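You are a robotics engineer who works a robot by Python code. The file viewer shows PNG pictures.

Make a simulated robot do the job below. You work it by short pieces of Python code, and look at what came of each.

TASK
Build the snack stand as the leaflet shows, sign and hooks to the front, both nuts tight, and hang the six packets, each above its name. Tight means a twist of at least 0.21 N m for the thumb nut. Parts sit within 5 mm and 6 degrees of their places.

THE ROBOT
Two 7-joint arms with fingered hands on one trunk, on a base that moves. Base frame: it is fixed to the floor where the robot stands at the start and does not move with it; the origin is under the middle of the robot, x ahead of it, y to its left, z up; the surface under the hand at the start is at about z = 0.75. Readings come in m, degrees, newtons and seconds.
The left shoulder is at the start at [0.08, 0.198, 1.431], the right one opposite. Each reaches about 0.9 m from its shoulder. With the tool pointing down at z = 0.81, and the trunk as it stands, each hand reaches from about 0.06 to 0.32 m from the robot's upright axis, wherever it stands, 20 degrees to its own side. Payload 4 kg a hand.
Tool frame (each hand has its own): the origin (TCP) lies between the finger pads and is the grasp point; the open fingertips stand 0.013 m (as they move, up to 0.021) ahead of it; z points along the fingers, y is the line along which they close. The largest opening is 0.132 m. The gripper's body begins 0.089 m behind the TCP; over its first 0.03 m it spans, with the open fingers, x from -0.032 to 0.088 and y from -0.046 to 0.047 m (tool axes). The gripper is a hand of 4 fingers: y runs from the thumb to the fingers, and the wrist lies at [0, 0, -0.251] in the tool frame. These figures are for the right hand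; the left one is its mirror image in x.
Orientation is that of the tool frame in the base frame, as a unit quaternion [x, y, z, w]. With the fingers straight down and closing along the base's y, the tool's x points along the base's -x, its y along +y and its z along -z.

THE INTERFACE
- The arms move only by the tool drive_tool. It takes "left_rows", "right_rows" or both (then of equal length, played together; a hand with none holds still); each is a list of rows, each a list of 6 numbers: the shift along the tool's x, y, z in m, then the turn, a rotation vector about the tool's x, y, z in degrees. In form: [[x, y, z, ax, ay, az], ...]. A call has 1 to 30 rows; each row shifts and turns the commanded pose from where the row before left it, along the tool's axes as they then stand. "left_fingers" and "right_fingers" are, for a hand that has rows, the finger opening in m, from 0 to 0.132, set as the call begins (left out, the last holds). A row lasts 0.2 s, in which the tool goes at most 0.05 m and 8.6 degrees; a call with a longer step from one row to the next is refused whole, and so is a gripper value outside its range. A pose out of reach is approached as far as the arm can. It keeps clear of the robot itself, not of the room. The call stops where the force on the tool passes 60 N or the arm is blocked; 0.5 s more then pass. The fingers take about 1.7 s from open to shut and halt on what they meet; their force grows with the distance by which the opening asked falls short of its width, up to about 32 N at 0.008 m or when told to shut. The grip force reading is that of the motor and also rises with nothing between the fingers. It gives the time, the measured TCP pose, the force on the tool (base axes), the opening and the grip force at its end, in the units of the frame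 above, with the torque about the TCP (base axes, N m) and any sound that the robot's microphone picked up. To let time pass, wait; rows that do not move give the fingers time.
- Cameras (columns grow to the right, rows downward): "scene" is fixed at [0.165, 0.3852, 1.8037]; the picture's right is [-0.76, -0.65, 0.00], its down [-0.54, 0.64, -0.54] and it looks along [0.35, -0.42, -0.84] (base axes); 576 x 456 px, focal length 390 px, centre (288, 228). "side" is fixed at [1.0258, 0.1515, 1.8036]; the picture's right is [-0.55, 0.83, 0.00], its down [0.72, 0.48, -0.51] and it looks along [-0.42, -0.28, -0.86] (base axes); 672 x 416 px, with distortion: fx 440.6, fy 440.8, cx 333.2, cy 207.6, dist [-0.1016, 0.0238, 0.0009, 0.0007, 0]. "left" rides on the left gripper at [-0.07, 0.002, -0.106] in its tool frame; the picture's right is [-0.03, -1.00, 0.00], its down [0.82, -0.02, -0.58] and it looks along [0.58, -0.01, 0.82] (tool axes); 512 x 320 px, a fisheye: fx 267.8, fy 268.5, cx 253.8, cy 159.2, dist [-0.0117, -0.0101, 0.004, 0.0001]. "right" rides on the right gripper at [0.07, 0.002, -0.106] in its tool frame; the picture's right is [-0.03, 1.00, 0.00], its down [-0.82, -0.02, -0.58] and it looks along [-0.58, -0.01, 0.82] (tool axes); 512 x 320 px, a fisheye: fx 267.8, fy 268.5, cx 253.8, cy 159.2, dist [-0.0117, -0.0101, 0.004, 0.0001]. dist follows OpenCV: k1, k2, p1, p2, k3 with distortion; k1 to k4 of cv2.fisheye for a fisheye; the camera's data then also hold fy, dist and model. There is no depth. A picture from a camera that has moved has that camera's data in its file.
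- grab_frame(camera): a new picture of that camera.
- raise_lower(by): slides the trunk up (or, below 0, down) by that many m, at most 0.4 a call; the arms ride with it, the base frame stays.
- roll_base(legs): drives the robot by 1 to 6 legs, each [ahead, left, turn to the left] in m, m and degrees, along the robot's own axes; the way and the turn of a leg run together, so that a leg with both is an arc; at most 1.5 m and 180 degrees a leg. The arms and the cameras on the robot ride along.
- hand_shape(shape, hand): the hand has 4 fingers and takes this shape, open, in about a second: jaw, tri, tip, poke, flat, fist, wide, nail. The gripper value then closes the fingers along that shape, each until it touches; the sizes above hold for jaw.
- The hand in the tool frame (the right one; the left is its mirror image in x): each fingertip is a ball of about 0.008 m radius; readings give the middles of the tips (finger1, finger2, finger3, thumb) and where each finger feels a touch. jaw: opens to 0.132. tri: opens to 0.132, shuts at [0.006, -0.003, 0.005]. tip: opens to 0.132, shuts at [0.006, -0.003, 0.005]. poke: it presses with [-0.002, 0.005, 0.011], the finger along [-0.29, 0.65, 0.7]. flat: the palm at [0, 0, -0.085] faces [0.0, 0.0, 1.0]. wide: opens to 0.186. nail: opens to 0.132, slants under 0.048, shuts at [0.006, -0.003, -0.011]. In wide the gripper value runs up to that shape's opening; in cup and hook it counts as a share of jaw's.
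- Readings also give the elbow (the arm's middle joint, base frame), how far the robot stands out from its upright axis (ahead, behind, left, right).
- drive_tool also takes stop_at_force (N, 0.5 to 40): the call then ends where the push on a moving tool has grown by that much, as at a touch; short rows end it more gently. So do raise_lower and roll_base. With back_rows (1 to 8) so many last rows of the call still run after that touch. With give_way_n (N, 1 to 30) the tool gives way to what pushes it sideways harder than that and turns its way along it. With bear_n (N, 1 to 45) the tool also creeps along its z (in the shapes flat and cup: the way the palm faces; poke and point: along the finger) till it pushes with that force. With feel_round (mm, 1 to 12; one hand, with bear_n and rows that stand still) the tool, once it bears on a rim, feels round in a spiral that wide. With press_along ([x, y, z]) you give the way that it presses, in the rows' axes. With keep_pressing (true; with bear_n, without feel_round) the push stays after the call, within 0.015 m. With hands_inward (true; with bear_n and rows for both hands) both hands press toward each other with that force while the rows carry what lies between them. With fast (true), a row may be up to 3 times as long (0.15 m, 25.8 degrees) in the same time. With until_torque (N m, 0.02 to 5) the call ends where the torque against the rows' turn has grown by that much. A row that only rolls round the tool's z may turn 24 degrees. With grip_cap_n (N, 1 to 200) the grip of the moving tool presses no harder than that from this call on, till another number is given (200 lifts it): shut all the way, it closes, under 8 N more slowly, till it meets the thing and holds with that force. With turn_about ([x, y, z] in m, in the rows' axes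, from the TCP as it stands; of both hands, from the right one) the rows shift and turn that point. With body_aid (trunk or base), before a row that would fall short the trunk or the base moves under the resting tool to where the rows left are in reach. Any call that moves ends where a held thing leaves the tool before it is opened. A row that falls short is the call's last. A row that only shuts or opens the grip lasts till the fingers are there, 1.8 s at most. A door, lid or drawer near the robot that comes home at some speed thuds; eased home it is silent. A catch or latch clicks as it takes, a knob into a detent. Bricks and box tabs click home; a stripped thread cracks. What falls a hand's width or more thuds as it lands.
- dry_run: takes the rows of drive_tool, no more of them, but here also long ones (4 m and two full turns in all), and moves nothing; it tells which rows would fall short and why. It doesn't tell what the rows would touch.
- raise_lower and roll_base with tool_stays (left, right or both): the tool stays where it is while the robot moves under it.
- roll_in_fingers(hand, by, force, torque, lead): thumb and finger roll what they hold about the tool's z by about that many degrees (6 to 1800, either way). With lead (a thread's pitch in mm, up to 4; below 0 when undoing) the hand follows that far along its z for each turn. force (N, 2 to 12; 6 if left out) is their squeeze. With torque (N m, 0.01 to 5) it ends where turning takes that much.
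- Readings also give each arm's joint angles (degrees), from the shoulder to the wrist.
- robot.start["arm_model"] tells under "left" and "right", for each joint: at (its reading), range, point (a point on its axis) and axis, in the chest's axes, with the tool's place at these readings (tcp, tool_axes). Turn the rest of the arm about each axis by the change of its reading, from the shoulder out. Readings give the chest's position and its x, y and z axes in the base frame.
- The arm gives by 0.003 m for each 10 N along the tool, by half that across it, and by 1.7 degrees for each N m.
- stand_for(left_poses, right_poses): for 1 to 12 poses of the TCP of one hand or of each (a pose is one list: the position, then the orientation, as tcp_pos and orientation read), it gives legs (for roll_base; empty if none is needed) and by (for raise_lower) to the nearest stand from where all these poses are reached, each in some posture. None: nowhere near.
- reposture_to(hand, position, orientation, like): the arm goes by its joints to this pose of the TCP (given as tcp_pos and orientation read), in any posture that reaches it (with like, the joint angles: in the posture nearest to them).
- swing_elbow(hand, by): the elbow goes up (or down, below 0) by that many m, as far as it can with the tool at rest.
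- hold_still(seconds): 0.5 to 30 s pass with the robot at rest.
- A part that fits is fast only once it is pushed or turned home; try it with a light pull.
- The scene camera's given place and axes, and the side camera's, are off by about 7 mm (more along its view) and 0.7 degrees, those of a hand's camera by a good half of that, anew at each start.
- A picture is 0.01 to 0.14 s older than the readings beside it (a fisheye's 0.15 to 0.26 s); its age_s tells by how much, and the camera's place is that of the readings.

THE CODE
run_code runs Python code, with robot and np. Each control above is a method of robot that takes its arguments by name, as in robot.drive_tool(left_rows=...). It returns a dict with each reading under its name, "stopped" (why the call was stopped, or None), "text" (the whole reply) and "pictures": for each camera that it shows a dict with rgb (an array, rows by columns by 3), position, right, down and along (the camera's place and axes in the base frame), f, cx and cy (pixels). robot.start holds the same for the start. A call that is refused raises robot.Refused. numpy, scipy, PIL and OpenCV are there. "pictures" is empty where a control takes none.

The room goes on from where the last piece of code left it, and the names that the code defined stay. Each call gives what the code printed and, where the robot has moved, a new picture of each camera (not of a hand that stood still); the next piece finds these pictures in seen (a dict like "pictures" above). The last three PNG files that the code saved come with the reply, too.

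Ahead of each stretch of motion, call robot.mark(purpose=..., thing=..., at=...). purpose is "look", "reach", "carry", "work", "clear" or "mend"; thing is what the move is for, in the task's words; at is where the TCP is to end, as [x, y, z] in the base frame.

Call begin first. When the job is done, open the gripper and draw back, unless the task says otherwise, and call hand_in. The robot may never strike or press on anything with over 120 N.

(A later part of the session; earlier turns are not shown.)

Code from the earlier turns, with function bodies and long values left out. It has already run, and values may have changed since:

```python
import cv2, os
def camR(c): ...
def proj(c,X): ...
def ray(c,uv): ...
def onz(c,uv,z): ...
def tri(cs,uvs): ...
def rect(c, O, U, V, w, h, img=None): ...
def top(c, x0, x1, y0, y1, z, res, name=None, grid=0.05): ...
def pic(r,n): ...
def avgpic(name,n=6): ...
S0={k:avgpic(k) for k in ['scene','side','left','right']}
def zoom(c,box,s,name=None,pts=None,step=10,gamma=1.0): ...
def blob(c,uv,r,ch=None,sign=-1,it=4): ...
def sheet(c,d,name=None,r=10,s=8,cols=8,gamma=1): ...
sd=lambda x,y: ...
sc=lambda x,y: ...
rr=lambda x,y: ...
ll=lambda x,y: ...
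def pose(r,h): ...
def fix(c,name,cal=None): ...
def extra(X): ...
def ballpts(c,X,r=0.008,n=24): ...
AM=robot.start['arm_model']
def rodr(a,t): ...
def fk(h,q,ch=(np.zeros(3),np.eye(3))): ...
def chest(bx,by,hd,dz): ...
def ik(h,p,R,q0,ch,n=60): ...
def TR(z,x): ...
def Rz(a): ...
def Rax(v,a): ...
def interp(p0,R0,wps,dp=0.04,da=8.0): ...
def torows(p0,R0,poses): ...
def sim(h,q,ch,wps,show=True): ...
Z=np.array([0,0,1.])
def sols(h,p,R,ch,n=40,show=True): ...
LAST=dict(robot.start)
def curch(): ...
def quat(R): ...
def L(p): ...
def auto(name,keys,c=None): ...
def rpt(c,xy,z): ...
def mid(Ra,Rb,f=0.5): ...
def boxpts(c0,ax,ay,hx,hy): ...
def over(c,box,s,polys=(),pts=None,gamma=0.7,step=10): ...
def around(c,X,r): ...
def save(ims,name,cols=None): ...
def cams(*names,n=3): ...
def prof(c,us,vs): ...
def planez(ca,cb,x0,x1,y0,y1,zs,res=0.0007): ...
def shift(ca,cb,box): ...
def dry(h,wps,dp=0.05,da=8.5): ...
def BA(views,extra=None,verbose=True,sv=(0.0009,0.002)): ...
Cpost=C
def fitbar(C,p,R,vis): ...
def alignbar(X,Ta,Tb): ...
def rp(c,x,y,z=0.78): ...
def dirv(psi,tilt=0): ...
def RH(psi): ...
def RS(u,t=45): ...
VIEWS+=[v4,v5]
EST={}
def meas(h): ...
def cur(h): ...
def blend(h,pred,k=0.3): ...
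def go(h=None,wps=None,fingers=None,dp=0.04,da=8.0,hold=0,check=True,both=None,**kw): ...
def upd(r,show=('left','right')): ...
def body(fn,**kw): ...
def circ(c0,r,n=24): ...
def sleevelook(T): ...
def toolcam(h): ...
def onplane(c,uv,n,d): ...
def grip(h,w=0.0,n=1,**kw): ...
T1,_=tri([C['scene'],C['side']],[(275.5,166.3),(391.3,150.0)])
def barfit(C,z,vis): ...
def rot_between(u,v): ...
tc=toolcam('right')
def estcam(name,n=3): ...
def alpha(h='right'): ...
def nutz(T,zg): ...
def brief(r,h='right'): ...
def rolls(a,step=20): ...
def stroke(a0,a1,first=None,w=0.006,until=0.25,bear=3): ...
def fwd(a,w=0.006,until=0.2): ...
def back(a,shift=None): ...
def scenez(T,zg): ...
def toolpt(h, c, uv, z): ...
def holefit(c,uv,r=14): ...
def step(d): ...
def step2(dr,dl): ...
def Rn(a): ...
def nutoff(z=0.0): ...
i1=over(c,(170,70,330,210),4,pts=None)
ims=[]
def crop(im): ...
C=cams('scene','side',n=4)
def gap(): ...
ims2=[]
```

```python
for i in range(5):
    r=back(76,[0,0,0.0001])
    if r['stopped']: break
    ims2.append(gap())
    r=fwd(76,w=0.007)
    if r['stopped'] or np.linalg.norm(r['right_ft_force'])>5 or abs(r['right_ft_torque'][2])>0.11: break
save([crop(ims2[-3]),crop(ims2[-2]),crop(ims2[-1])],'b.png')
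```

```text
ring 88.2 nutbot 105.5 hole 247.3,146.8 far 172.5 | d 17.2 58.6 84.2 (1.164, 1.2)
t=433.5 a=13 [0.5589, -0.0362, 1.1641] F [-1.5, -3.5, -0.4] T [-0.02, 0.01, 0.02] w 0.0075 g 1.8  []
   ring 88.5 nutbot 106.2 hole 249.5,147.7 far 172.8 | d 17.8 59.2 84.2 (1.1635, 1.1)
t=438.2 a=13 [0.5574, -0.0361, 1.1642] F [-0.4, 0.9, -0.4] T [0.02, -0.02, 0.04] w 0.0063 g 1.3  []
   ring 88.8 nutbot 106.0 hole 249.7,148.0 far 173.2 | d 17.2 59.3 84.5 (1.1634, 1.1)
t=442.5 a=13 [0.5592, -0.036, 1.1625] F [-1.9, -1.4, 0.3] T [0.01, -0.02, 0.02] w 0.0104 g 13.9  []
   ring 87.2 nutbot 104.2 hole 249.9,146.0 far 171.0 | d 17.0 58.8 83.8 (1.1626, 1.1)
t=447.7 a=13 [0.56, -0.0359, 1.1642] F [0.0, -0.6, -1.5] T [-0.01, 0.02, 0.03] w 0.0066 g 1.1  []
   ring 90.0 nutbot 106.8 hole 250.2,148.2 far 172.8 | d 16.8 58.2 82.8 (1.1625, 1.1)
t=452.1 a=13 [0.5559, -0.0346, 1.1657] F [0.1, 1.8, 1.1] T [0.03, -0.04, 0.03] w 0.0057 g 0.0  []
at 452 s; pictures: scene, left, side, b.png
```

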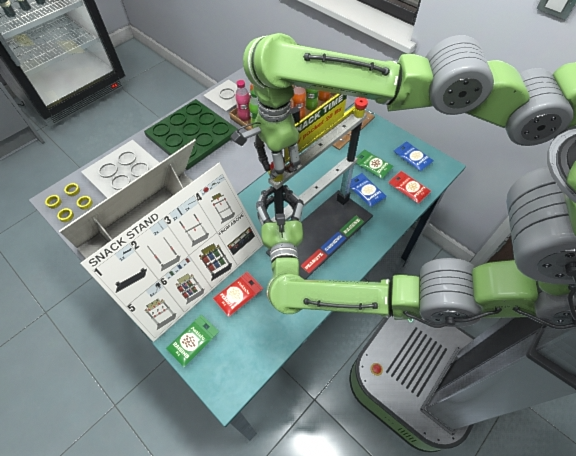

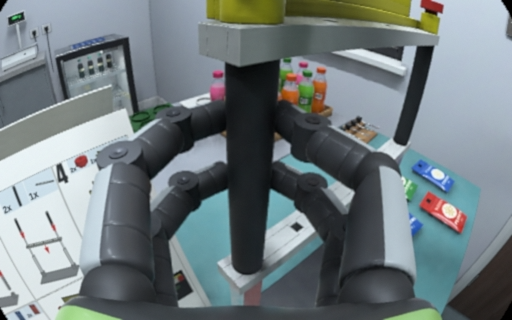

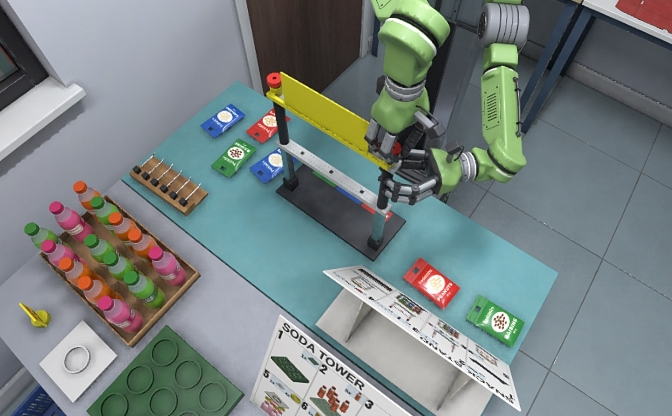

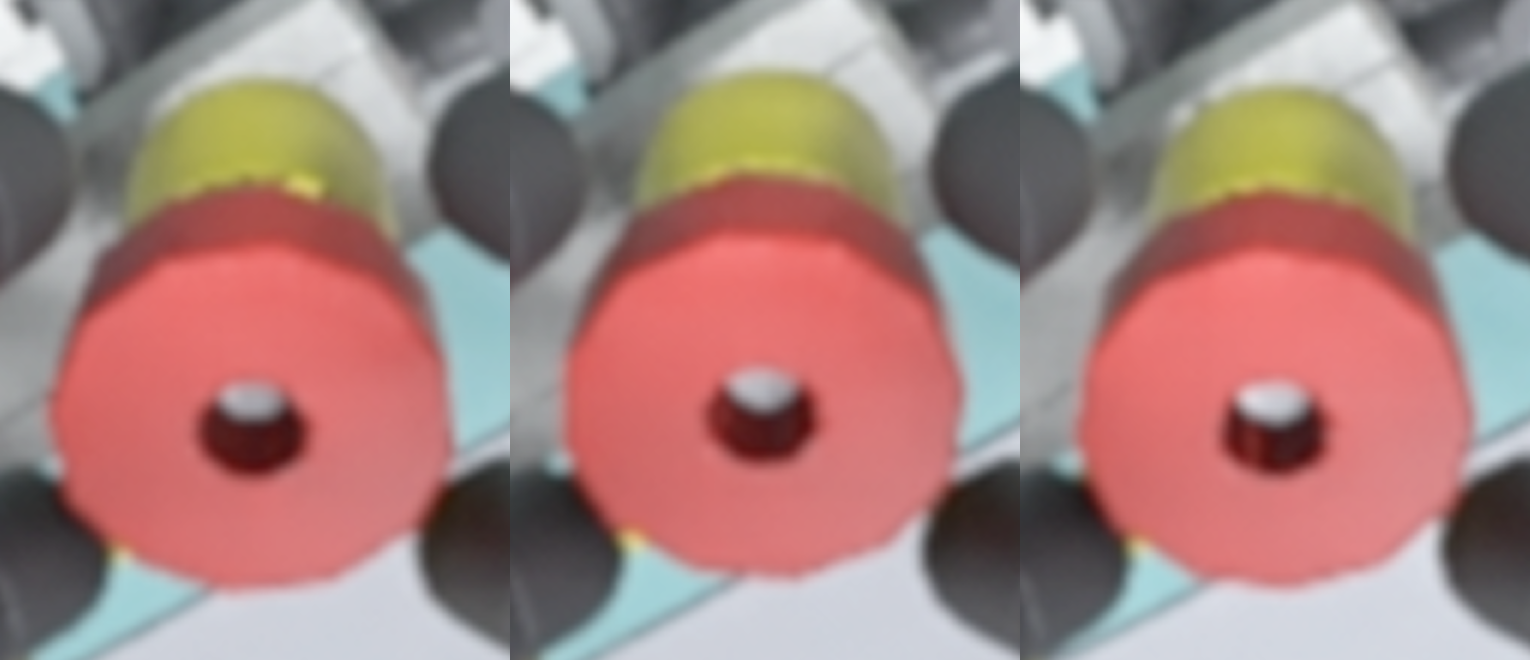

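```python
for i in range(4):
    r=back(76,[0,0,0.0002])
    if r['stopped']: break
    ims2.append(gap())
    r=fwd(76,w=0.0055)
    if r['stopped'] or np.linalg.norm(r['right_ft_force'])>5 or abs(r['right_ft_torque'][2])>0.10: break
print(r.get('right_touch'))
save([crop(ims2[-3]),crop(ims2[-2]),crop(ims2[-1])],'b.png')
```

```text
ring 90.2 nutbot 107.2 hole 249.3,148.8 far 173.0 | d 17.0 58.6 82.8 (1.1632, 1.1)
t=457.6 a=13 [0.5585, -0.0356, 1.1622] F [0.4, -0.2, -0.2] T [-0.01, 0.03, 0.0] w 0.0072 g 5.5  []
   ring 88.8 nutbot 106.0 hole 249.4,148.4 far 172.8 | d 17.2 59.6 84.0 (1.1623, 1.1)
t=462.4 a=13 [0.5597, -0.0352, 1.1619] F [-0.4, -1.7, 0.2] T [-0.04, -0.01, 0.04] w 0.0057 g 4.5  []
   ring 88.2 nutbot 105.2 hole 248.4,147.9 far 172.2 | d 17.0 59.6 84.0 (1.1619, 1.1)
t=466.8 a=13 [0.5591, -0.0355, 1.161] F [-0.4, -3.3, 0.3] T [0.0, -0.02, 0.15] w 0.0112 g 22.6  []
[[0.0144, 0.0065, 0.0046], [-0.0162, 0.0014, 0.0025], [-0.0147, -0.0037, 0.0025], [0.0153, -0.0086, 0.0032]]
at 467 s; pictures: scene, right, side, b.png
```

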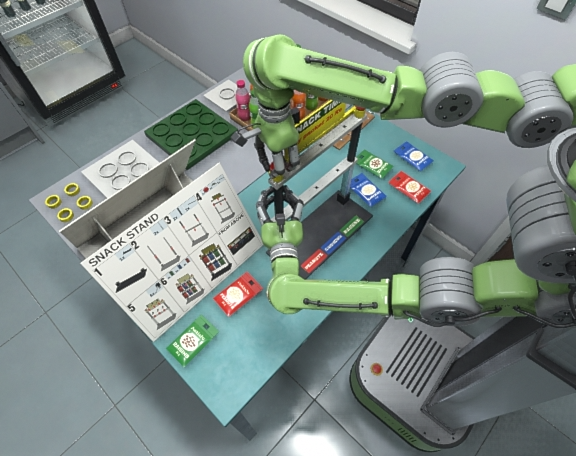

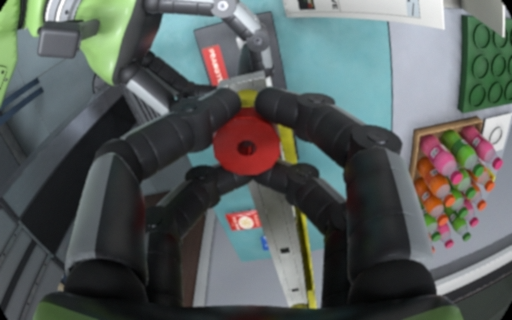

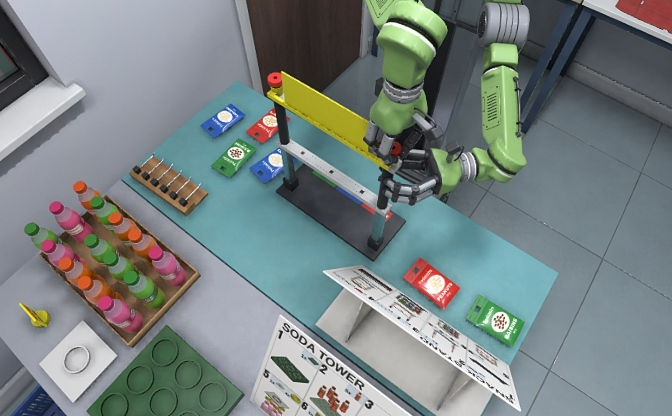

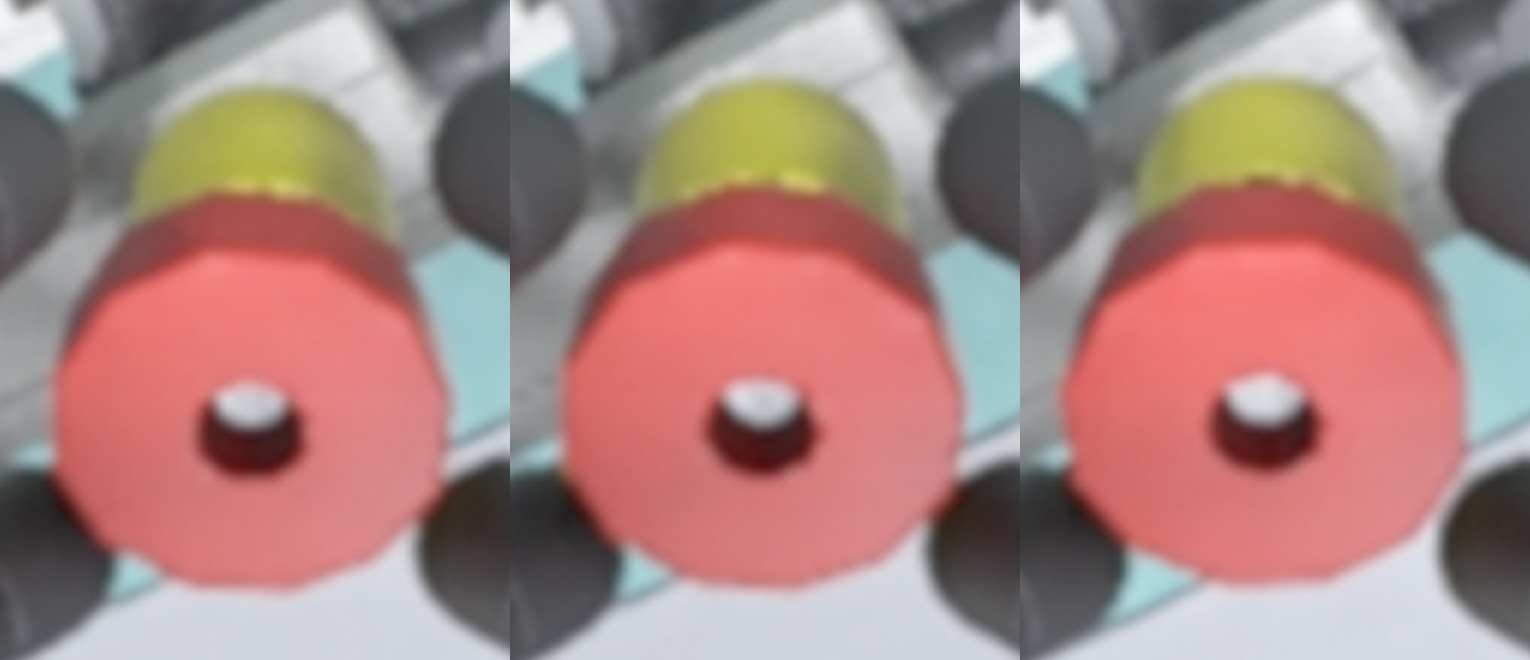

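```python
r=back(66,[0,0,-0.0012]); brief(r)
r=brief(robot.drive_tool(right_rows=[[0.]*6]+rolls(60,6),right_fingers=0.005,until_torque=0.25))
print(r.get('right_touch'),r['left_ft_force'],r['left_ft_torque'])
r=brief(robot.hold_still(seconds=0.5)); print(r.get('right_mean force'))
```

```text
t=469.2 a=-53 [0.5577, -0.0349, 1.1629] F [0.5, 0.9, -0.7] T [0.02, 0.03, -0.02] w 0.0262 g 0.0  []
t=473.6 a=7 [0.5578, -0.0354, 1.1631] F [-1.0, -2.8, -0.5] T [0.03, -0.06, 0.23] w 0.0047 g 1.1  []
[[0.0137, 0.0054, 0.0044], [-0.013, 0.0044, 0.0046], [-0.0138, -0.0039, 0.0038], [0.0156, -0.0069, 0.0053]] [0.7, 3.1, 0.5] [-0.02, 0.0, 0.0]
t=474.1 a=7 [0.5577, -0.0354, 1.1628] F [1.1, -2.6, 0.1] T [0.06, 0.0, 0.28] w 0.0055 g 1.1  []
[0.06, -2.95, -0.07]
at 474 s; pictures: scene, right, side
```

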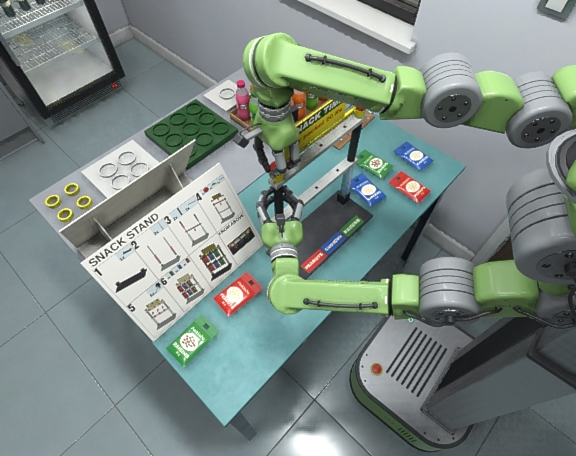

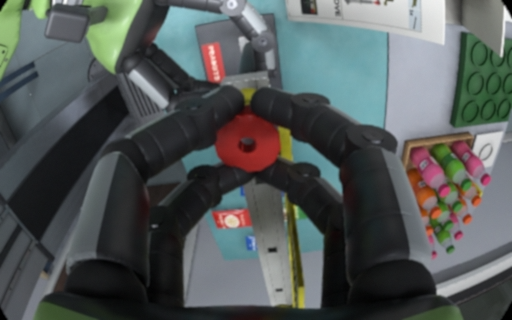

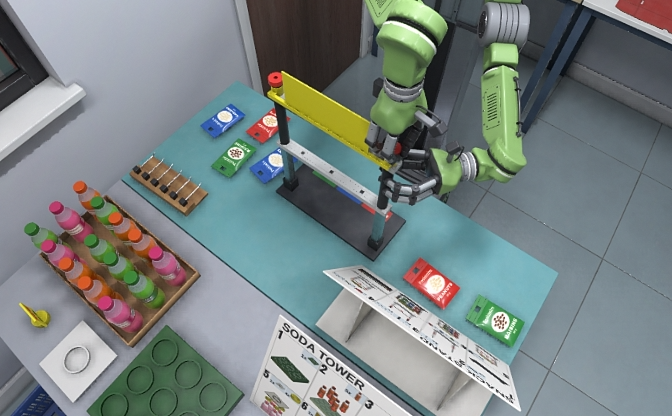

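```python
r=back(45,[0,0,0.0]); brief(r)
r=brief(robot.drive_tool(right_rows=[[0.]*6]+rolls(36,4),right_fingers=0.005,until_torque=0.3))
print(r.get('right_touch'),r['left_ft_force'],r['left_ft_torque'])
r=brief(robot.hold_still(seconds=0.5)); print(r.get('right_mean force'))
```

```text
t=476.0 a=-38 [0.5576, -0.0337, 1.1645] F [-0.3, -0.1, 0.3] T [0.0, 0.0, -0.01] w 0.0257 g 0.0  []
t=478.9 a=-22 [0.5577, -0.0349, 1.1623] F [0.9, 0.3, 0.0] T [0.0, -0.01, 0.19] w 0.0063 g 6.3 stopped in row 6 (right hand): the torque grew by the amount asked; the commanded pose is now the me []
[[0.0141, 0.0062, 0.0037], [-0.0142, 0.0055, 0.0037], [-0.0139, -0.0079, 0.0036], [0.0144, -0.0056, 0.0046]] [-0.5, 0.4, 0.6] [-0.01, 0.0, -0.01]
t=479.5 a=-22 [0.5577, -0.0349, 1.1623] F [0.9, 0.9, -0.6] T [0.0, -0.01, 0.2] w 0.0062 g 4.9  []
[0.94, 0.97, 0.09]
at 479 s; pictures: scene, right, left, side
```

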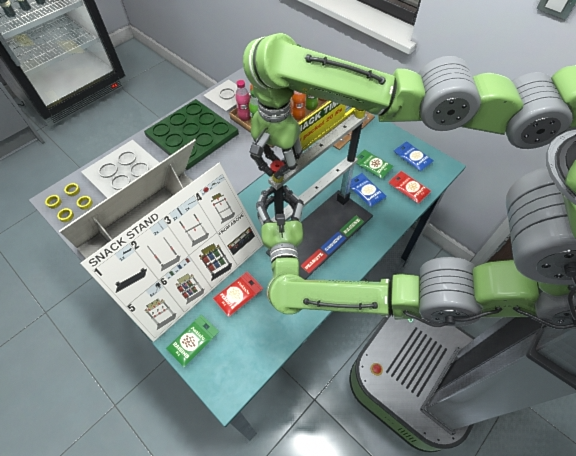

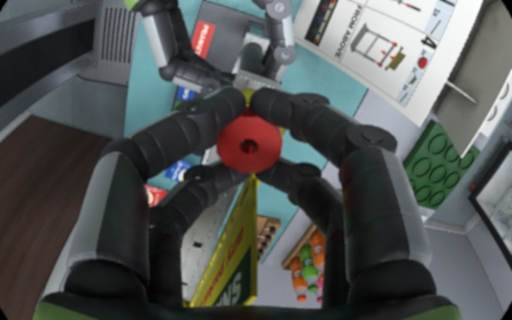

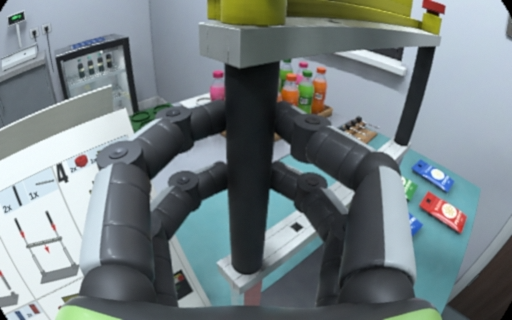

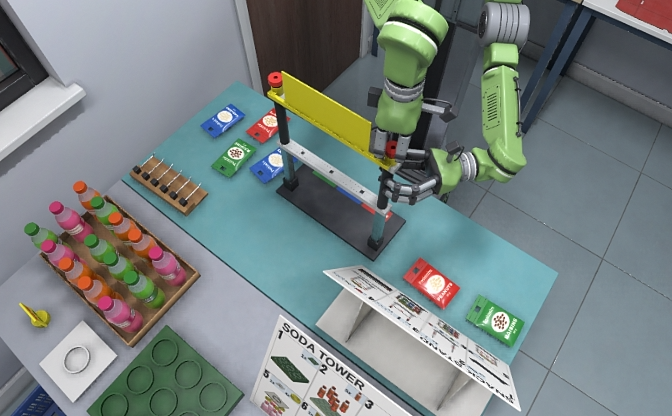

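```python
for i in range(3):
    r=brief(robot.drive_tool(right_rows=[[0,0,0,0,0,3.0],[0.]*6,[0.]*6]))
    if r['right_ft_torque'][2]>0.31: break
print(r.get('right_touch'))
r=brief(robot.hold_still(seconds=0.5))
```

```text
t=480.2 a=-19 [0.5576, -0.0349, 1.1622] F [1.1, -0.1, -0.6] T [0.05, -0.03, 0.31] w 0.0063 g 4.3  []
t=481.3 a=-16 [0.558, -0.0351, 1.1623] F [0.2, 1.3, 0.1] T [0.04, -0.02, 0.32] w 0.0066 g 5.6  []
[[0.0132, 0.0059, 0.0049], [-0.0135, 0.0061, 0.0046], [-0.0138, -0.0081, 0.0034], [0.0141, -0.0066, 0.0045]]
t=481.8 a=-16 [0.558, -0.0351, 1.1619] F [0.2, 1.3, -0.1] T [0.02, 0.04, 0.26] w 0.0065 g 7.8  []
at 482 s; pictures: scene, right, left, side
```

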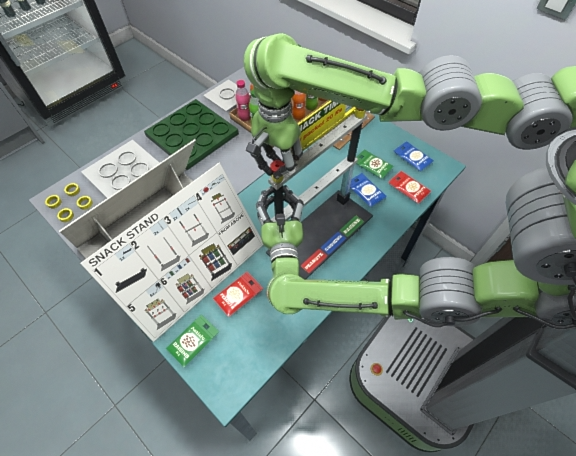

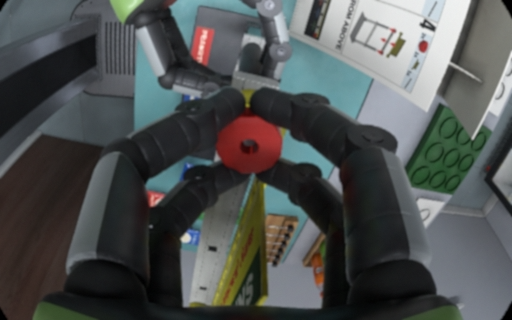

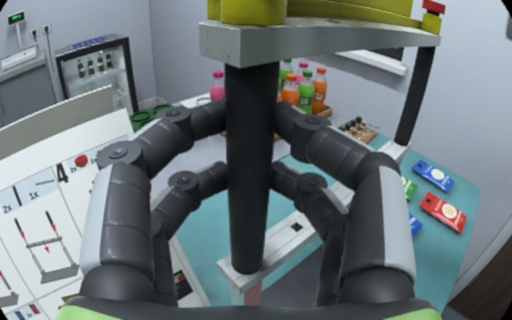

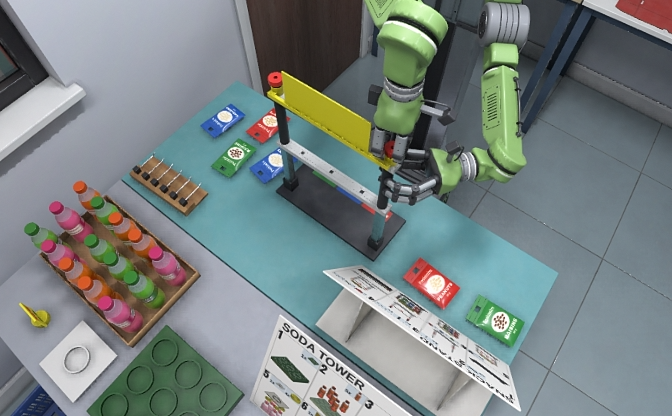

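```python
C=cams('scene','side','left','right',n=6)
Xr=[0.73,-0.63,0.78]
save([zoom(C['side'],around(C['side'],Xr,50),8,gamma=0.7),zoom(S0['scene'] if 'scene' in S0 else C['scene'],around(C['scene'],Xr,40),10,gamma=0.7)],'a.png')
print(type(VIEWS),len(VIEWS), S0.keys(), Cpost.keys())
save([zoom(C['right'],around(C['right'],Xr,40),8,gamma=0.7),zoom(C['left'],around(C['left'],Xr,40),8,gamma=0.7)],'b.png')
import os; print(os.listdir('.'))
```

```text
<class 'list'> 11 dict_keys(['scene', 'side', 'left', 'right']) dict_keys(['scene', 'side'])
['now.json', '.link', '.new', 'a.png', '.mark', 'c.png', '.shown', 'printed.txt', 'pics', 'b.png']
at 482 s; pictures: a.png, b.png
```

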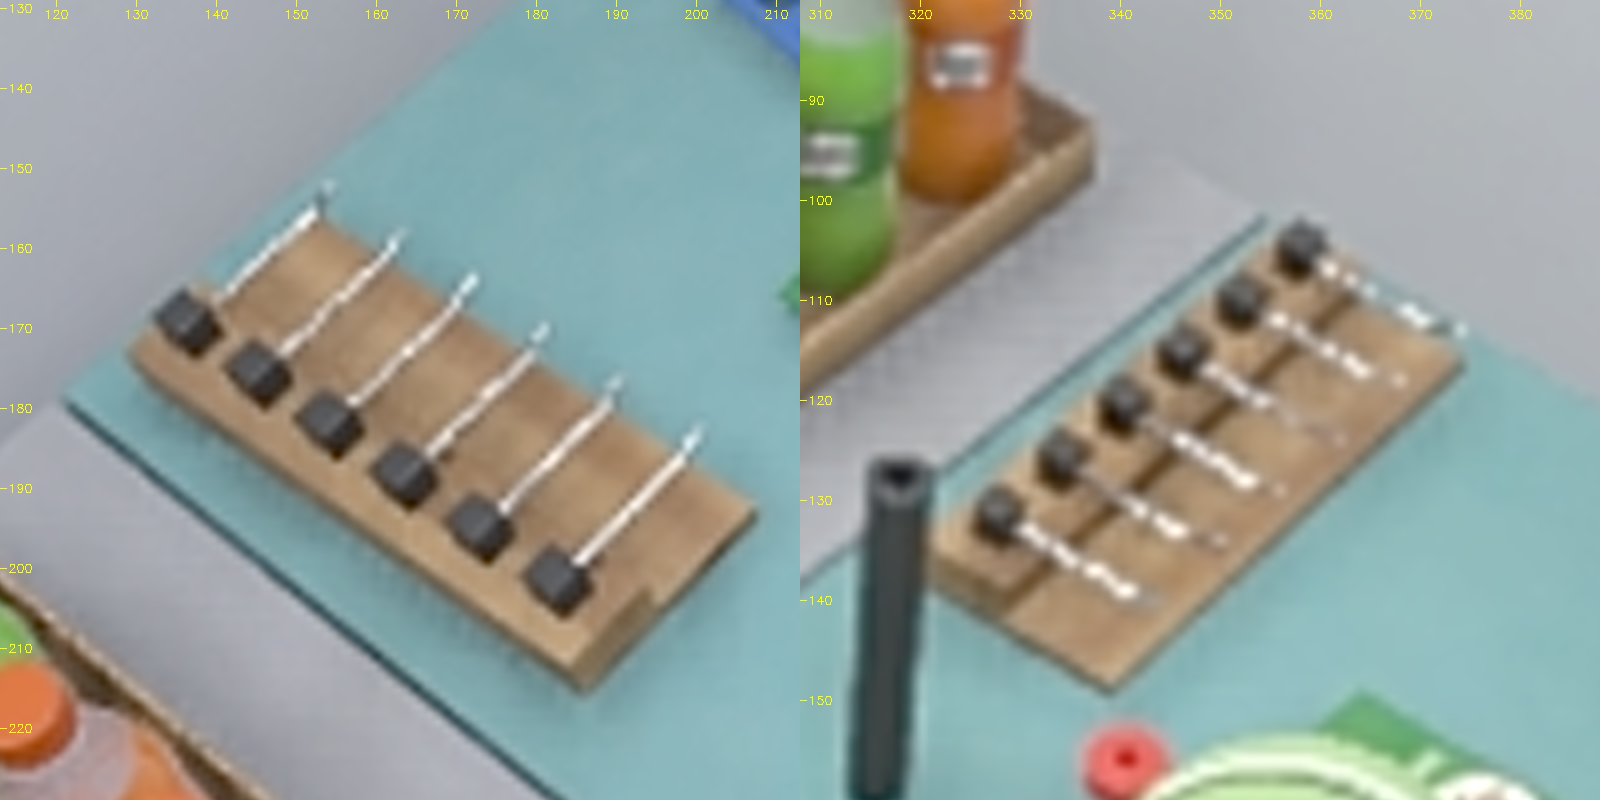

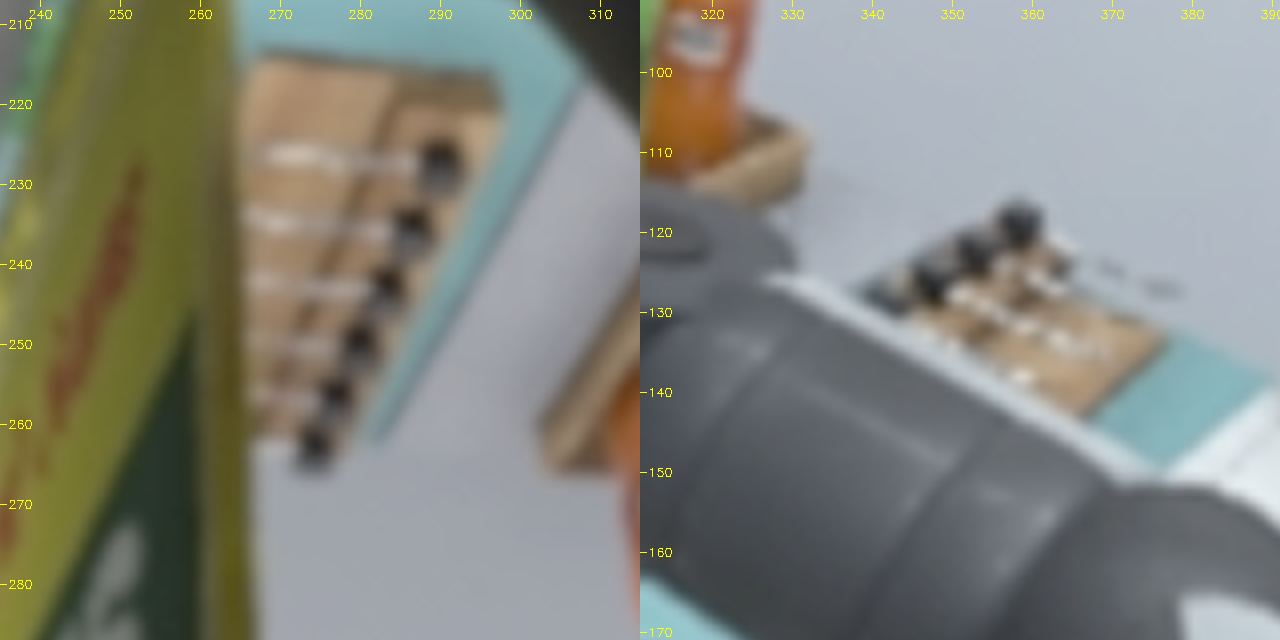

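```python
sc=fix(S0['scene'],'scene'); sd=C['side']
def zp(x,y,x0,y0,s): return (x0+x/s,y0+y/s)
bs=around(C['side'],Xr,50); bc=around(C['scene'],Xr,40); print(bs,bc)
Sd=lambda x,y: zp(x,y,bs[0],bs[1],8); Sc=lambda x,y: zp(x-800,y,bc[0],bc[1],10)
blk_sd=[(559,583),(481,530),(405,476),(331,424),(259,374),(189,324)]
blk_sc=[(999,517),(1061,460),(1123,405),(1183,352),(1242,300),(1301,249)]
HB=[]
for a,b in zip(blk_sd,blk_sc):
    ua=blob(sd,Sd(*a),6.0); ub_=blob(sc,Sc(*b),4.2)
    X,e=tri([sd,sc],[ua,ub_]); HB.append(X); print(np.round(X,4),e)
HB=np.array(HB)
print('tips')
for a,b in zip([(699,429),(620,378),(546,327),(474,278),(402,231),(329,186)],[(1159,592),(1220,540),(1280,489),(1340,438),(1399,379),(1460,329)]):
    X,e=tri([sd,sc],[Sd(*a),Sc(*b)]); print(np.round(X,4),e)
print('rack corners')
for a,b in [((757,513),(1113,687)),((317,214),(1466,361)),((651,590),(1011,598))]:
    X,e=tri([sd,sc],[Sd(*a),Sc(*b)]); print(np.round(X,4),e)
print(os.listdir('pics')[:10],len(os.listdir('pics')))
print([ (v.keys() if isinstance(v,dict) else type(v)) for v in VIEWS][:2])
```

```text
(113, 129, 213, 229) (308, 80, 388, 160)
[ 0.7516 -0.5308  0.7787] [array([0.1, 0.1]), array([ 0.1, -0.1])]
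[ 0.7515 -0.5688  0.7793] [array([-0.1, -0.2]), array([-0.1,  0.1])]
[ 0.751  -0.6061  0.7789] [array([-0.1, -0.1]), array([-0.1,  0.1])]
[ 0.75   -0.645   0.7791] [array([-0.1, -0.1]), array([-0. ,  0.1])]
[ 0.7496 -0.6825  0.7804] [array([-0.1, -0.1]), array([-0.1,  0.1])]
[ 0.749  -0.7197  0.7804] [array([-0.1, -0.1]), array([-0. ,  0.1])]
tips
[ 0.6804 -0.5297  0.7889] [array([-0.3, -0.4]), array([-0.2,  0.3])]
[ 0.6798 -0.5684  0.7869] [array([-0.1, -0.1]), array([-0.1,  0.1])]
[ 0.6785 -0.6059  0.7862] [array([0.1, 0.1]), array([ 0. , -0.1])]
[ 0.6772 -0.6437  0.7853] [array([0.1, 0.1]), array([ 0.1, -0.1])]
[ 0.677  -0.6809  0.7872] [array([-0.1, -0.2]), array([-0.1,  0.1])]
[ 0.6763 -0.7221  0.7839] [array([-0.1, -0.2]), array([-0.1,  0.2])]
rack corners
[ 0.6832 -0.5118  0.7531] [array([-0.2, -0.4]), array([-0.2,  0.2])]
[ 0.6787 -0.74    0.7555] [array([-0., -0.]), array([-0.,  0.])]
[ 0.7318 -0.5129  0.7668] [array([-0.2, -0.3]), array([-0.2,  0.2])]
['893_side.png', '738_right.png', '294_right.json', '147_right.json', '424_side.png', '220_scene.json', '459_right.png', '001_scene.png', '178_left.png', '273_left.json'] 2004
[dict_keys(['name', 'c', 'ob', 'known']), dict_keys(['name', 'c', 'ob', 'known'])]
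at 482 s; pictures: none, as the robot has not moved
```

```python
print(AM['right']['lo'],AM['right']['hi'],LAST['right_joint angles'],LAST['stands out'],LAST['trunk travel left (down, up)'],LAST['chest position'])
def RK(psi,th):
    f=dirv(psi); t=np.radians(th); return TR(f*np.sin(t)-Z*np.cos(t), -f*np.cos(t)-Z*np.sin(t))
PIN=np.array([-0.018,0,0.005])
def tcpfor(pinch,R): return np.array(pinch)-R@PIN
XU3=np.array([[0.5546,-0.0926],[0.5470,-0.1803],[0.5394,-0.2680]])
for th in (25,):
  for dz in (-0.2,-0.1,-0.006):
    ch=chest(0.004,-0.224,0,dz); print('th',th,'dz',dz)
    for i in (0,5): R=RK(-0.8,th); sols('right',tcpfor(HB[i]+[0,0,0.004],R),R,ch,n=25)
    for z in (0.971,1.16):
        for i in (0,2): R=RK(-5,th); sols('right',tcpfor(np.r_[XU3[i],z],R),R,ch,n=25)
```

```text
[-107.  -66.  -26.    2. -164. -164. -172.] [107. 124.  95. 147. 164. 164. 172.] [-38.8, 57.1, 34.1, 16.7, 52.0, -137.2, 79.9] [0.616, 0.275, 0.43, 0.291] [-0.817, 0.023] [0.0038, -0.2223, 1.408]
th 25 dz -0.2
right [ 0.733 -0.531  0.78 ] [[11, 32, 25, 36, 28, -81, -78], [11, 29, 38, 21, 164, 75, 57]]
right [ 0.731 -0.719  0.781] []
right [ 0.536 -0.091  0.968] [[-44, 16, 54, 56, 33, -138, 3], [-44, 13, 63, 46, 112, 132, 83]]
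right [ 0.521 -0.266  0.968] [[-26, -7, 61, 83, 51, -154, -2], [-26, -13, 73, 74, 109, 144, 57]]
right [ 0.536 -0.091  1.157] [[-44, 37, 79, 15, 97, 151, 65], [-44, 38, 83, 9, 38, -146, 7]]
right [ 0.521 -0.266  1.157] []
th 25 dz -0.1
right [ 0.733 -0.531  0.78 ] [[11, 49, -1, 24, 21, -55, -89]]
right [ 0.731 -0.719  0.781] []
right [ 0.536 -0.091  0.968] [[-44, 38, -13, 97, 112, 132, 83], [-44, 13, 41, 61, 23, -121, -5]]
right [ 0.521 -0.266  0.968] [[-26, -34, 94, 47, 20, -103, -28], [-26, 9, 11, 111, 112, 141, 60]]
right [ 0.536 -0.091  1.157] [[-44, 27, 53, 56, 52, -163, 19], [-44, 25, 60, 49, 93, 155, 61]]
right [ 0.521 -0.266  1.157] [[-26, -8, 89, 60, 93, 163, 39], [-26, -11, 95, 54, 51, -154, -2]]
th 25 dz -0.006
right [ 0.733 -0.531  0.78 ] []
right [ 0.731 -0.719  0.781] []
right [ 0.536 -0.091  0.968] [[-44, 22, 10, 74, 127, 108, 102], [-44, 28, -2, 81, 17, -110, -8]]
right [ 0.521 -0.266  0.968] [[-26, 9, -2, 109, 25, -115, -24], [-26, -8, 29, 90, 132, 109, 84]]
right [ 0.536 -0.091  1.157] [[-44, 17, 50, 59, 33, -139, 3], [-44, 28, 26, 79, 97, 151, 65]]
right [ 0.521 -0.266  1.157] [[-26, -11, 66, 79, 46, -147, -7], [-26, -4, 56, 87, 99, 156, 45]]
at 482 s; pictures: none, as the robot has not moved
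```

```python
import time
def best(h,p,R,ch,seeds):
    m=AM[h]; b=None
    for q0 in seeds:
        q0=np.array(q0,float); w=np.array(p)-0.251*R[:,2]; sh=ch[0]+ch[1]@m['P'][1]
        hd=np.degrees(np.arctan2(*(ch[1].T@(w-sh))[[1,0]])); q0[0]=hd if h=='left' else -hd
        q,e=ik(h,np.array(p,float),R,q0,ch,n=30)
        if e<1e-3:
            mg=np.minimum(q-m['lo'],m['hi']-q); s=min(mg[3:].min(),mg[:3].min()+10)
            if b is None or s>b[0]: b=(s,q)
    return b if b else (-1,None)
seeds=[[0,15,25,55,25,-110,-20],[0,20,5,80,25,-130,0]]
th=25
PS=[(tcpfor(HB[i]+[0,0,0.004],RK(-0.8,th)),RK(-0.8,th)) for i in (0,5)]+[(tcpfor(np.r_[XU3[i],z],RK(-5,th)),RK(-5,th)) for z in (0.971,1.16) for i in (0,2)]
t0=time.time()
for bx,by,hd in [(0.07,-0.30,0),(0.07,-0.38,0),(0.0,-0.36,20),(0.03,-0.36,20),(0.0,-0.42,20),(0.03,-0.42,20),(0.0,-0.42,30),(0.05,-0.30,15)]:
    for dz in (-0.2,-0.15,-0.1):
        ch=chest(bx,by,hd,dz); print((bx,by,hd,dz),[int(best('right',p,R,ch,seeds)[0]) for p,R in PS])
print(time.time()-t0)
```

```text
(0.07, -0.3, 0, -0.2) [61, 53, 20, 6, 0, -1]
(0.07, -0.3, 0, -0.15) [55, 48, 29, 18, 0, -1]
(0.07, -0.3, 0, -0.1) [49, 40, 38, 30, 5, -1]
(0.07, -0.38, 0, -0.2) [61, 59, 32, 9, 10, -1]
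(0.07, -0.38, 0, -0.15) [55, 53, 40, 20, 14, -1]
(0.07, -0.38, 0, -0.1) [49, 47, 40, 31, 20, 0]
(0.0, -0.36, 20, -0.2) [60, 53, 24, 7, 0, -1]
(0.0, -0.36, 20, -0.15) [55, 49, 32, 19, 4, -1]
(0.0, -0.36, 20, -0.1) [48, 41, 41, 30, 10, 0]
(0.03, -0.36, 20, -0.2) [64, 59, 19, 4, 0, -1]
(0.03, -0.36, 20, -0.15) [58, 53, 28, 16, 0, -1]
(0.03, -0.36, 20, -0.1) [52, 47, 37, 28, 5, -1]
(0.0, -0.42, 20, -0.2) [60, 58, 34, 10, 12, -1]
(0.0, -0.42, 20, -0.15) [55, 52, 40, 21, 16, 0]
(0.0, -0.42, 20, -0.1) [48, 46, 39, 31, 22, 0]
(0.03, -0.42, 20, -0.2) [64, 61, 29, 6, 6, -1]
(0.03, -0.42, 20, -0.15) [58, 56, 37, 17, 10, -1]
(0.03, -0.42, 20, -0.1) [52, 50, 43, 28, 16, 0]
(0.0, -0.42, 30, -0.2) [63, 60, 25, 5, 1, -1]
(0.0, -0.42, 30, -0.15) [58, 54, 33, 17, 5, -1]
(0.0, -0.42, 30, -0.1) [52, 48, 42, 28, 11, -1]
(0.05, -0.3, 15, -0.2) [64, 56, 13, 3, 0, -1]
(0.05, -0.3, 15, -0.15) [58, 51, 23, 15, 0, -1]
(0.05, -0.3, 15, -0.1) [52, 44, 33, 28, 0, -1]
1.4323110580444336
at 482 s; pictures: none, as the robot has not moved
```

```python
def PSf(thl,thu):
    return [(tcpfor(HB[i]+[0,0,0.004],RK(-0.8,t)),RK(-0.8,t)) for i,t in ((0,thl),(2,thl),(3,thu),(5,thu))]+[(tcpfor(np.r_[XU3[i],z],RK(-5,t)),RK(-5,t)) for z,t in ((0.971,thl),(1.165,thu)) for i in (0,2)]
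for thu in (25,15):
    res=[]
    PS=PSf(25,thu)
    for bx in (0.0,0.03,0.06,0.09):
        for by in (-0.30,-0.36,-0.42,-0.48):
            for dz in (-0.16,-0.12,-0.08,-0.04):
                ch=chest(bx,by,0,dz); s=[int(best('right',p,R,ch,seeds)[0]) for p,R in PS]; res.append((min(s),(bx,by,dz),s))
    res.sort(key=lambda t:-t[0]); print(thu); [print('  ',r_) for r_ in res[:8]]
```

```text
25
   (7, (0.06, -0.42, -0.04), [36, 39, 39, 37, 27, 45, 32, 7])
   (5, (0.03, -0.42, -0.08), [35, 38, 38, 35, 26, 41, 35, 5])
   (3, (0.09, -0.42, -0.04), [43, 44, 44, 42, 30, 42, 32, 3])
   (2, (0.06, -0.36, -0.04), [38, 38, 37, 29, 42, 44, 25, 2])
   (0, (0.0, -0.3, -0.16), [41, 38, 35, 23, 38, 23, 11, 0])
   (0, (0.0, -0.36, -0.16), [41, 41, 40, 34, 39, 26, 24, 0])
   (0, (0.0, -0.36, -0.12), [34, 34, 32, 22, 36, 34, 27, 0])
   (0, (0.03, -0.3, -0.12), [45, 42, 39, 28, 40, 29, 9, 0])
15
   (0, (0.03, -0.36, -0.12), [45, 45, 30, 22, 40, 30, 18, 0])
   (0, (0.06, -0.36, -0.08), [45, 45, 35, 27, 43, 35, 16, 0])
   (0, (0.06, -0.42, -0.16), [55, 56, 48, 46, 36, 21, 23, 0])
   (0, (0.06, -0.42, -0.12), [50, 51, 44, 42, 34, 29, 22, 0])
   (0, (0.06, -0.42, -0.08), [44, 45, 37, 34, 31, 37, 25, 0])
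   (0, (0.09, -0.36, -0.04), [43, 43, 37, 29, 45, 41, 15, 0])
   (0, (0.09, -0.42, -0.12), [54, 54, 52, 50, 36, 26, 19, 0])
   (0, (0.09, -0.42, -0.08), [48, 49, 47, 45, 34, 34, 22, 0])
at 482 s; pictures: none, as the robot has not moved
```

```python
seeds=[[0,15,25,55,25,-110,-20],[0,20,5,80,25,-130,0],[0,5,55,65,45,-145,0],[0,-10,80,55,35,-135,-10]]
def PSf(thl,thu):
    return [(tcpfor(HB[i]+[0,0,0.004],RK(-0.8,t)),RK(-0.8,t)) for i,t in ((0,thl),(2,thl),(3,thu),(5,thu))]+[(tcpfor(np.r_[XU3[i],z],RK(-5,t)),RK(-5,t)) for z,t in ((0.971,thl),(1.16,thu)) for i in (0,2)]
PS=PSf(25,25); res=[]
for bx in (-0.04,-0.02,0.0,0.02):
    for by in (-0.38,-0.42,-0.46,-0.50):
        for dz in (-0.1,-0.07,-0.04,-0.01):
            ch=chest(bx,by,20,dz); s=[int(best('right',p,R,ch,seeds)[0]) for p,R in PS]; res.append((min(s),(bx,by,dz),s))
res.sort(key=lambda t:-t[0]); [print('  ',r_) for r_ in res[:12]]
bxy=np.array([0.004,-0.224,0])
polys=[np.array([[0.275,0.25,z],[0.275,-0.25,z],[-0.275,-0.25,z],[-0.275,0.25,z]])+bxy for z in (0.05,0.28)]
save([over(C['scene'],(300,180,576,456),3,polys=polys,step=20),over(S0['side'],(0,0,336,276),3,step=20)],'a.png')
```

```text
(24, (0.02, -0.46, -0.01), [35, 37, 37, 36, 26, 49, 32, 24])
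   (23, (0.0, -0.46, -0.04), [37, 39, 39, 38, 27, 47, 32, 23])
   (21, (-0.04, -0.42, -0.07), [32, 33, 32, 21, 33, 45, 32, 21])
   (21, (-0.02, -0.46, -0.07), [37, 41, 41, 38, 27, 46, 33, 21])
   (21, (0.02, -0.46, -0.04), [41, 43, 43, 41, 29, 45, 31, 21])
   (20, (-0.04, -0.46, -0.1), [38, 40, 40, 38, 26, 44, 34, 20])
   (20, (0.02, -0.42, -0.01), [37, 37, 36, 32, 38, 48, 31, 20])
   (19, (0.0, -0.42, -0.04), [39, 39, 38, 34, 38, 44, 30, 19])
   (19, (0.0, -0.46, -0.07), [43, 44, 44, 43, 30, 44, 28, 19])
   (18, (-0.02, -0.42, -0.07), [39, 40, 40, 35, 36, 42, 30, 18])
   (17, (-0.04, -0.42, -0.1), [39, 40, 39, 35, 35, 41, 30, 17])
   (17, (-0.02, -0.46, -0.1), [44, 45, 46, 44, 30, 42, 30, 17])
at 482 s; pictures: none, as the robot has not moved
```

```python
im=[over(C['scene'],(300,180,576,456),3,polys=polys,step=20),over(fix(S0['side'],'side'),(0,0,336,276),3,step=20)]
save(im,'c.png'); print(os.getcwd(),[ (f,os.path.getmtime(f)) for f in ('a.png','b.png','c.png')])
```

```text
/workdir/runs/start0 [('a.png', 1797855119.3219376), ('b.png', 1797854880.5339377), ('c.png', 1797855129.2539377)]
at 482 s; pictures: none, as the robot has not moved
```

View /workdir/runs/start0/c.png

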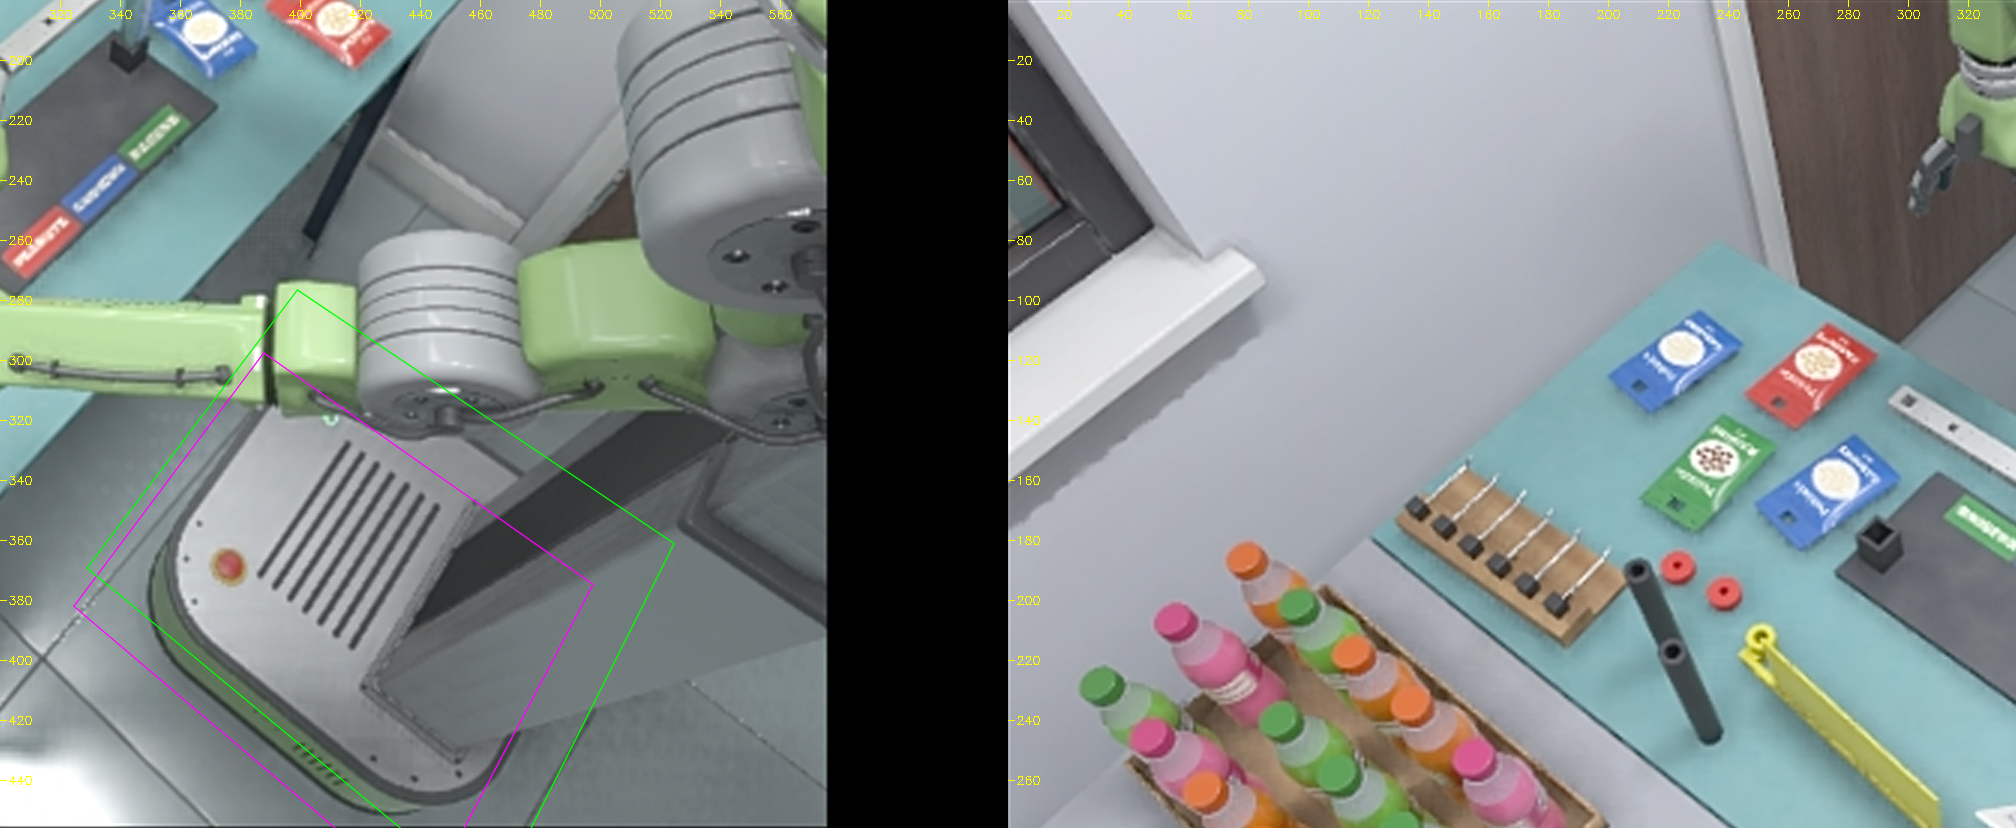

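```python
EST.clear()
p,R=meas('right')
robot.mark(purpose='clear',thing='left thumb nut',at=[0.55,-0.035,1.215])
r=upd(robot.drive_tool(right_rows=[[0.]*6,[0,0,-0.008,0,0,0],[0,0,-0.014,0,0,-4],[0,0,-0.02,0,0,-8]],right_fingers=0.026,stop_at_force=5),('right',))
EST.clear()
C=cams('scene','side','right',n=2)
save([over(C['right'],(130,40,370,260),3)],'b.png')
```

```text
t=484.9 stopped=None base [0.004, -0.2241, -0.0] chest z 1.408
  right [0.5599, -0.035, 1.2066] F [0.1, 0.4, -1.1] T [0.02, -0.01, 0.01] w 0.0262 g 0.1 q [-38.9, 63.1, 33.8, 13.3, 55.5, -142.0, 72.3]
at 485 s; pictures: scene, right, side, b.png
```

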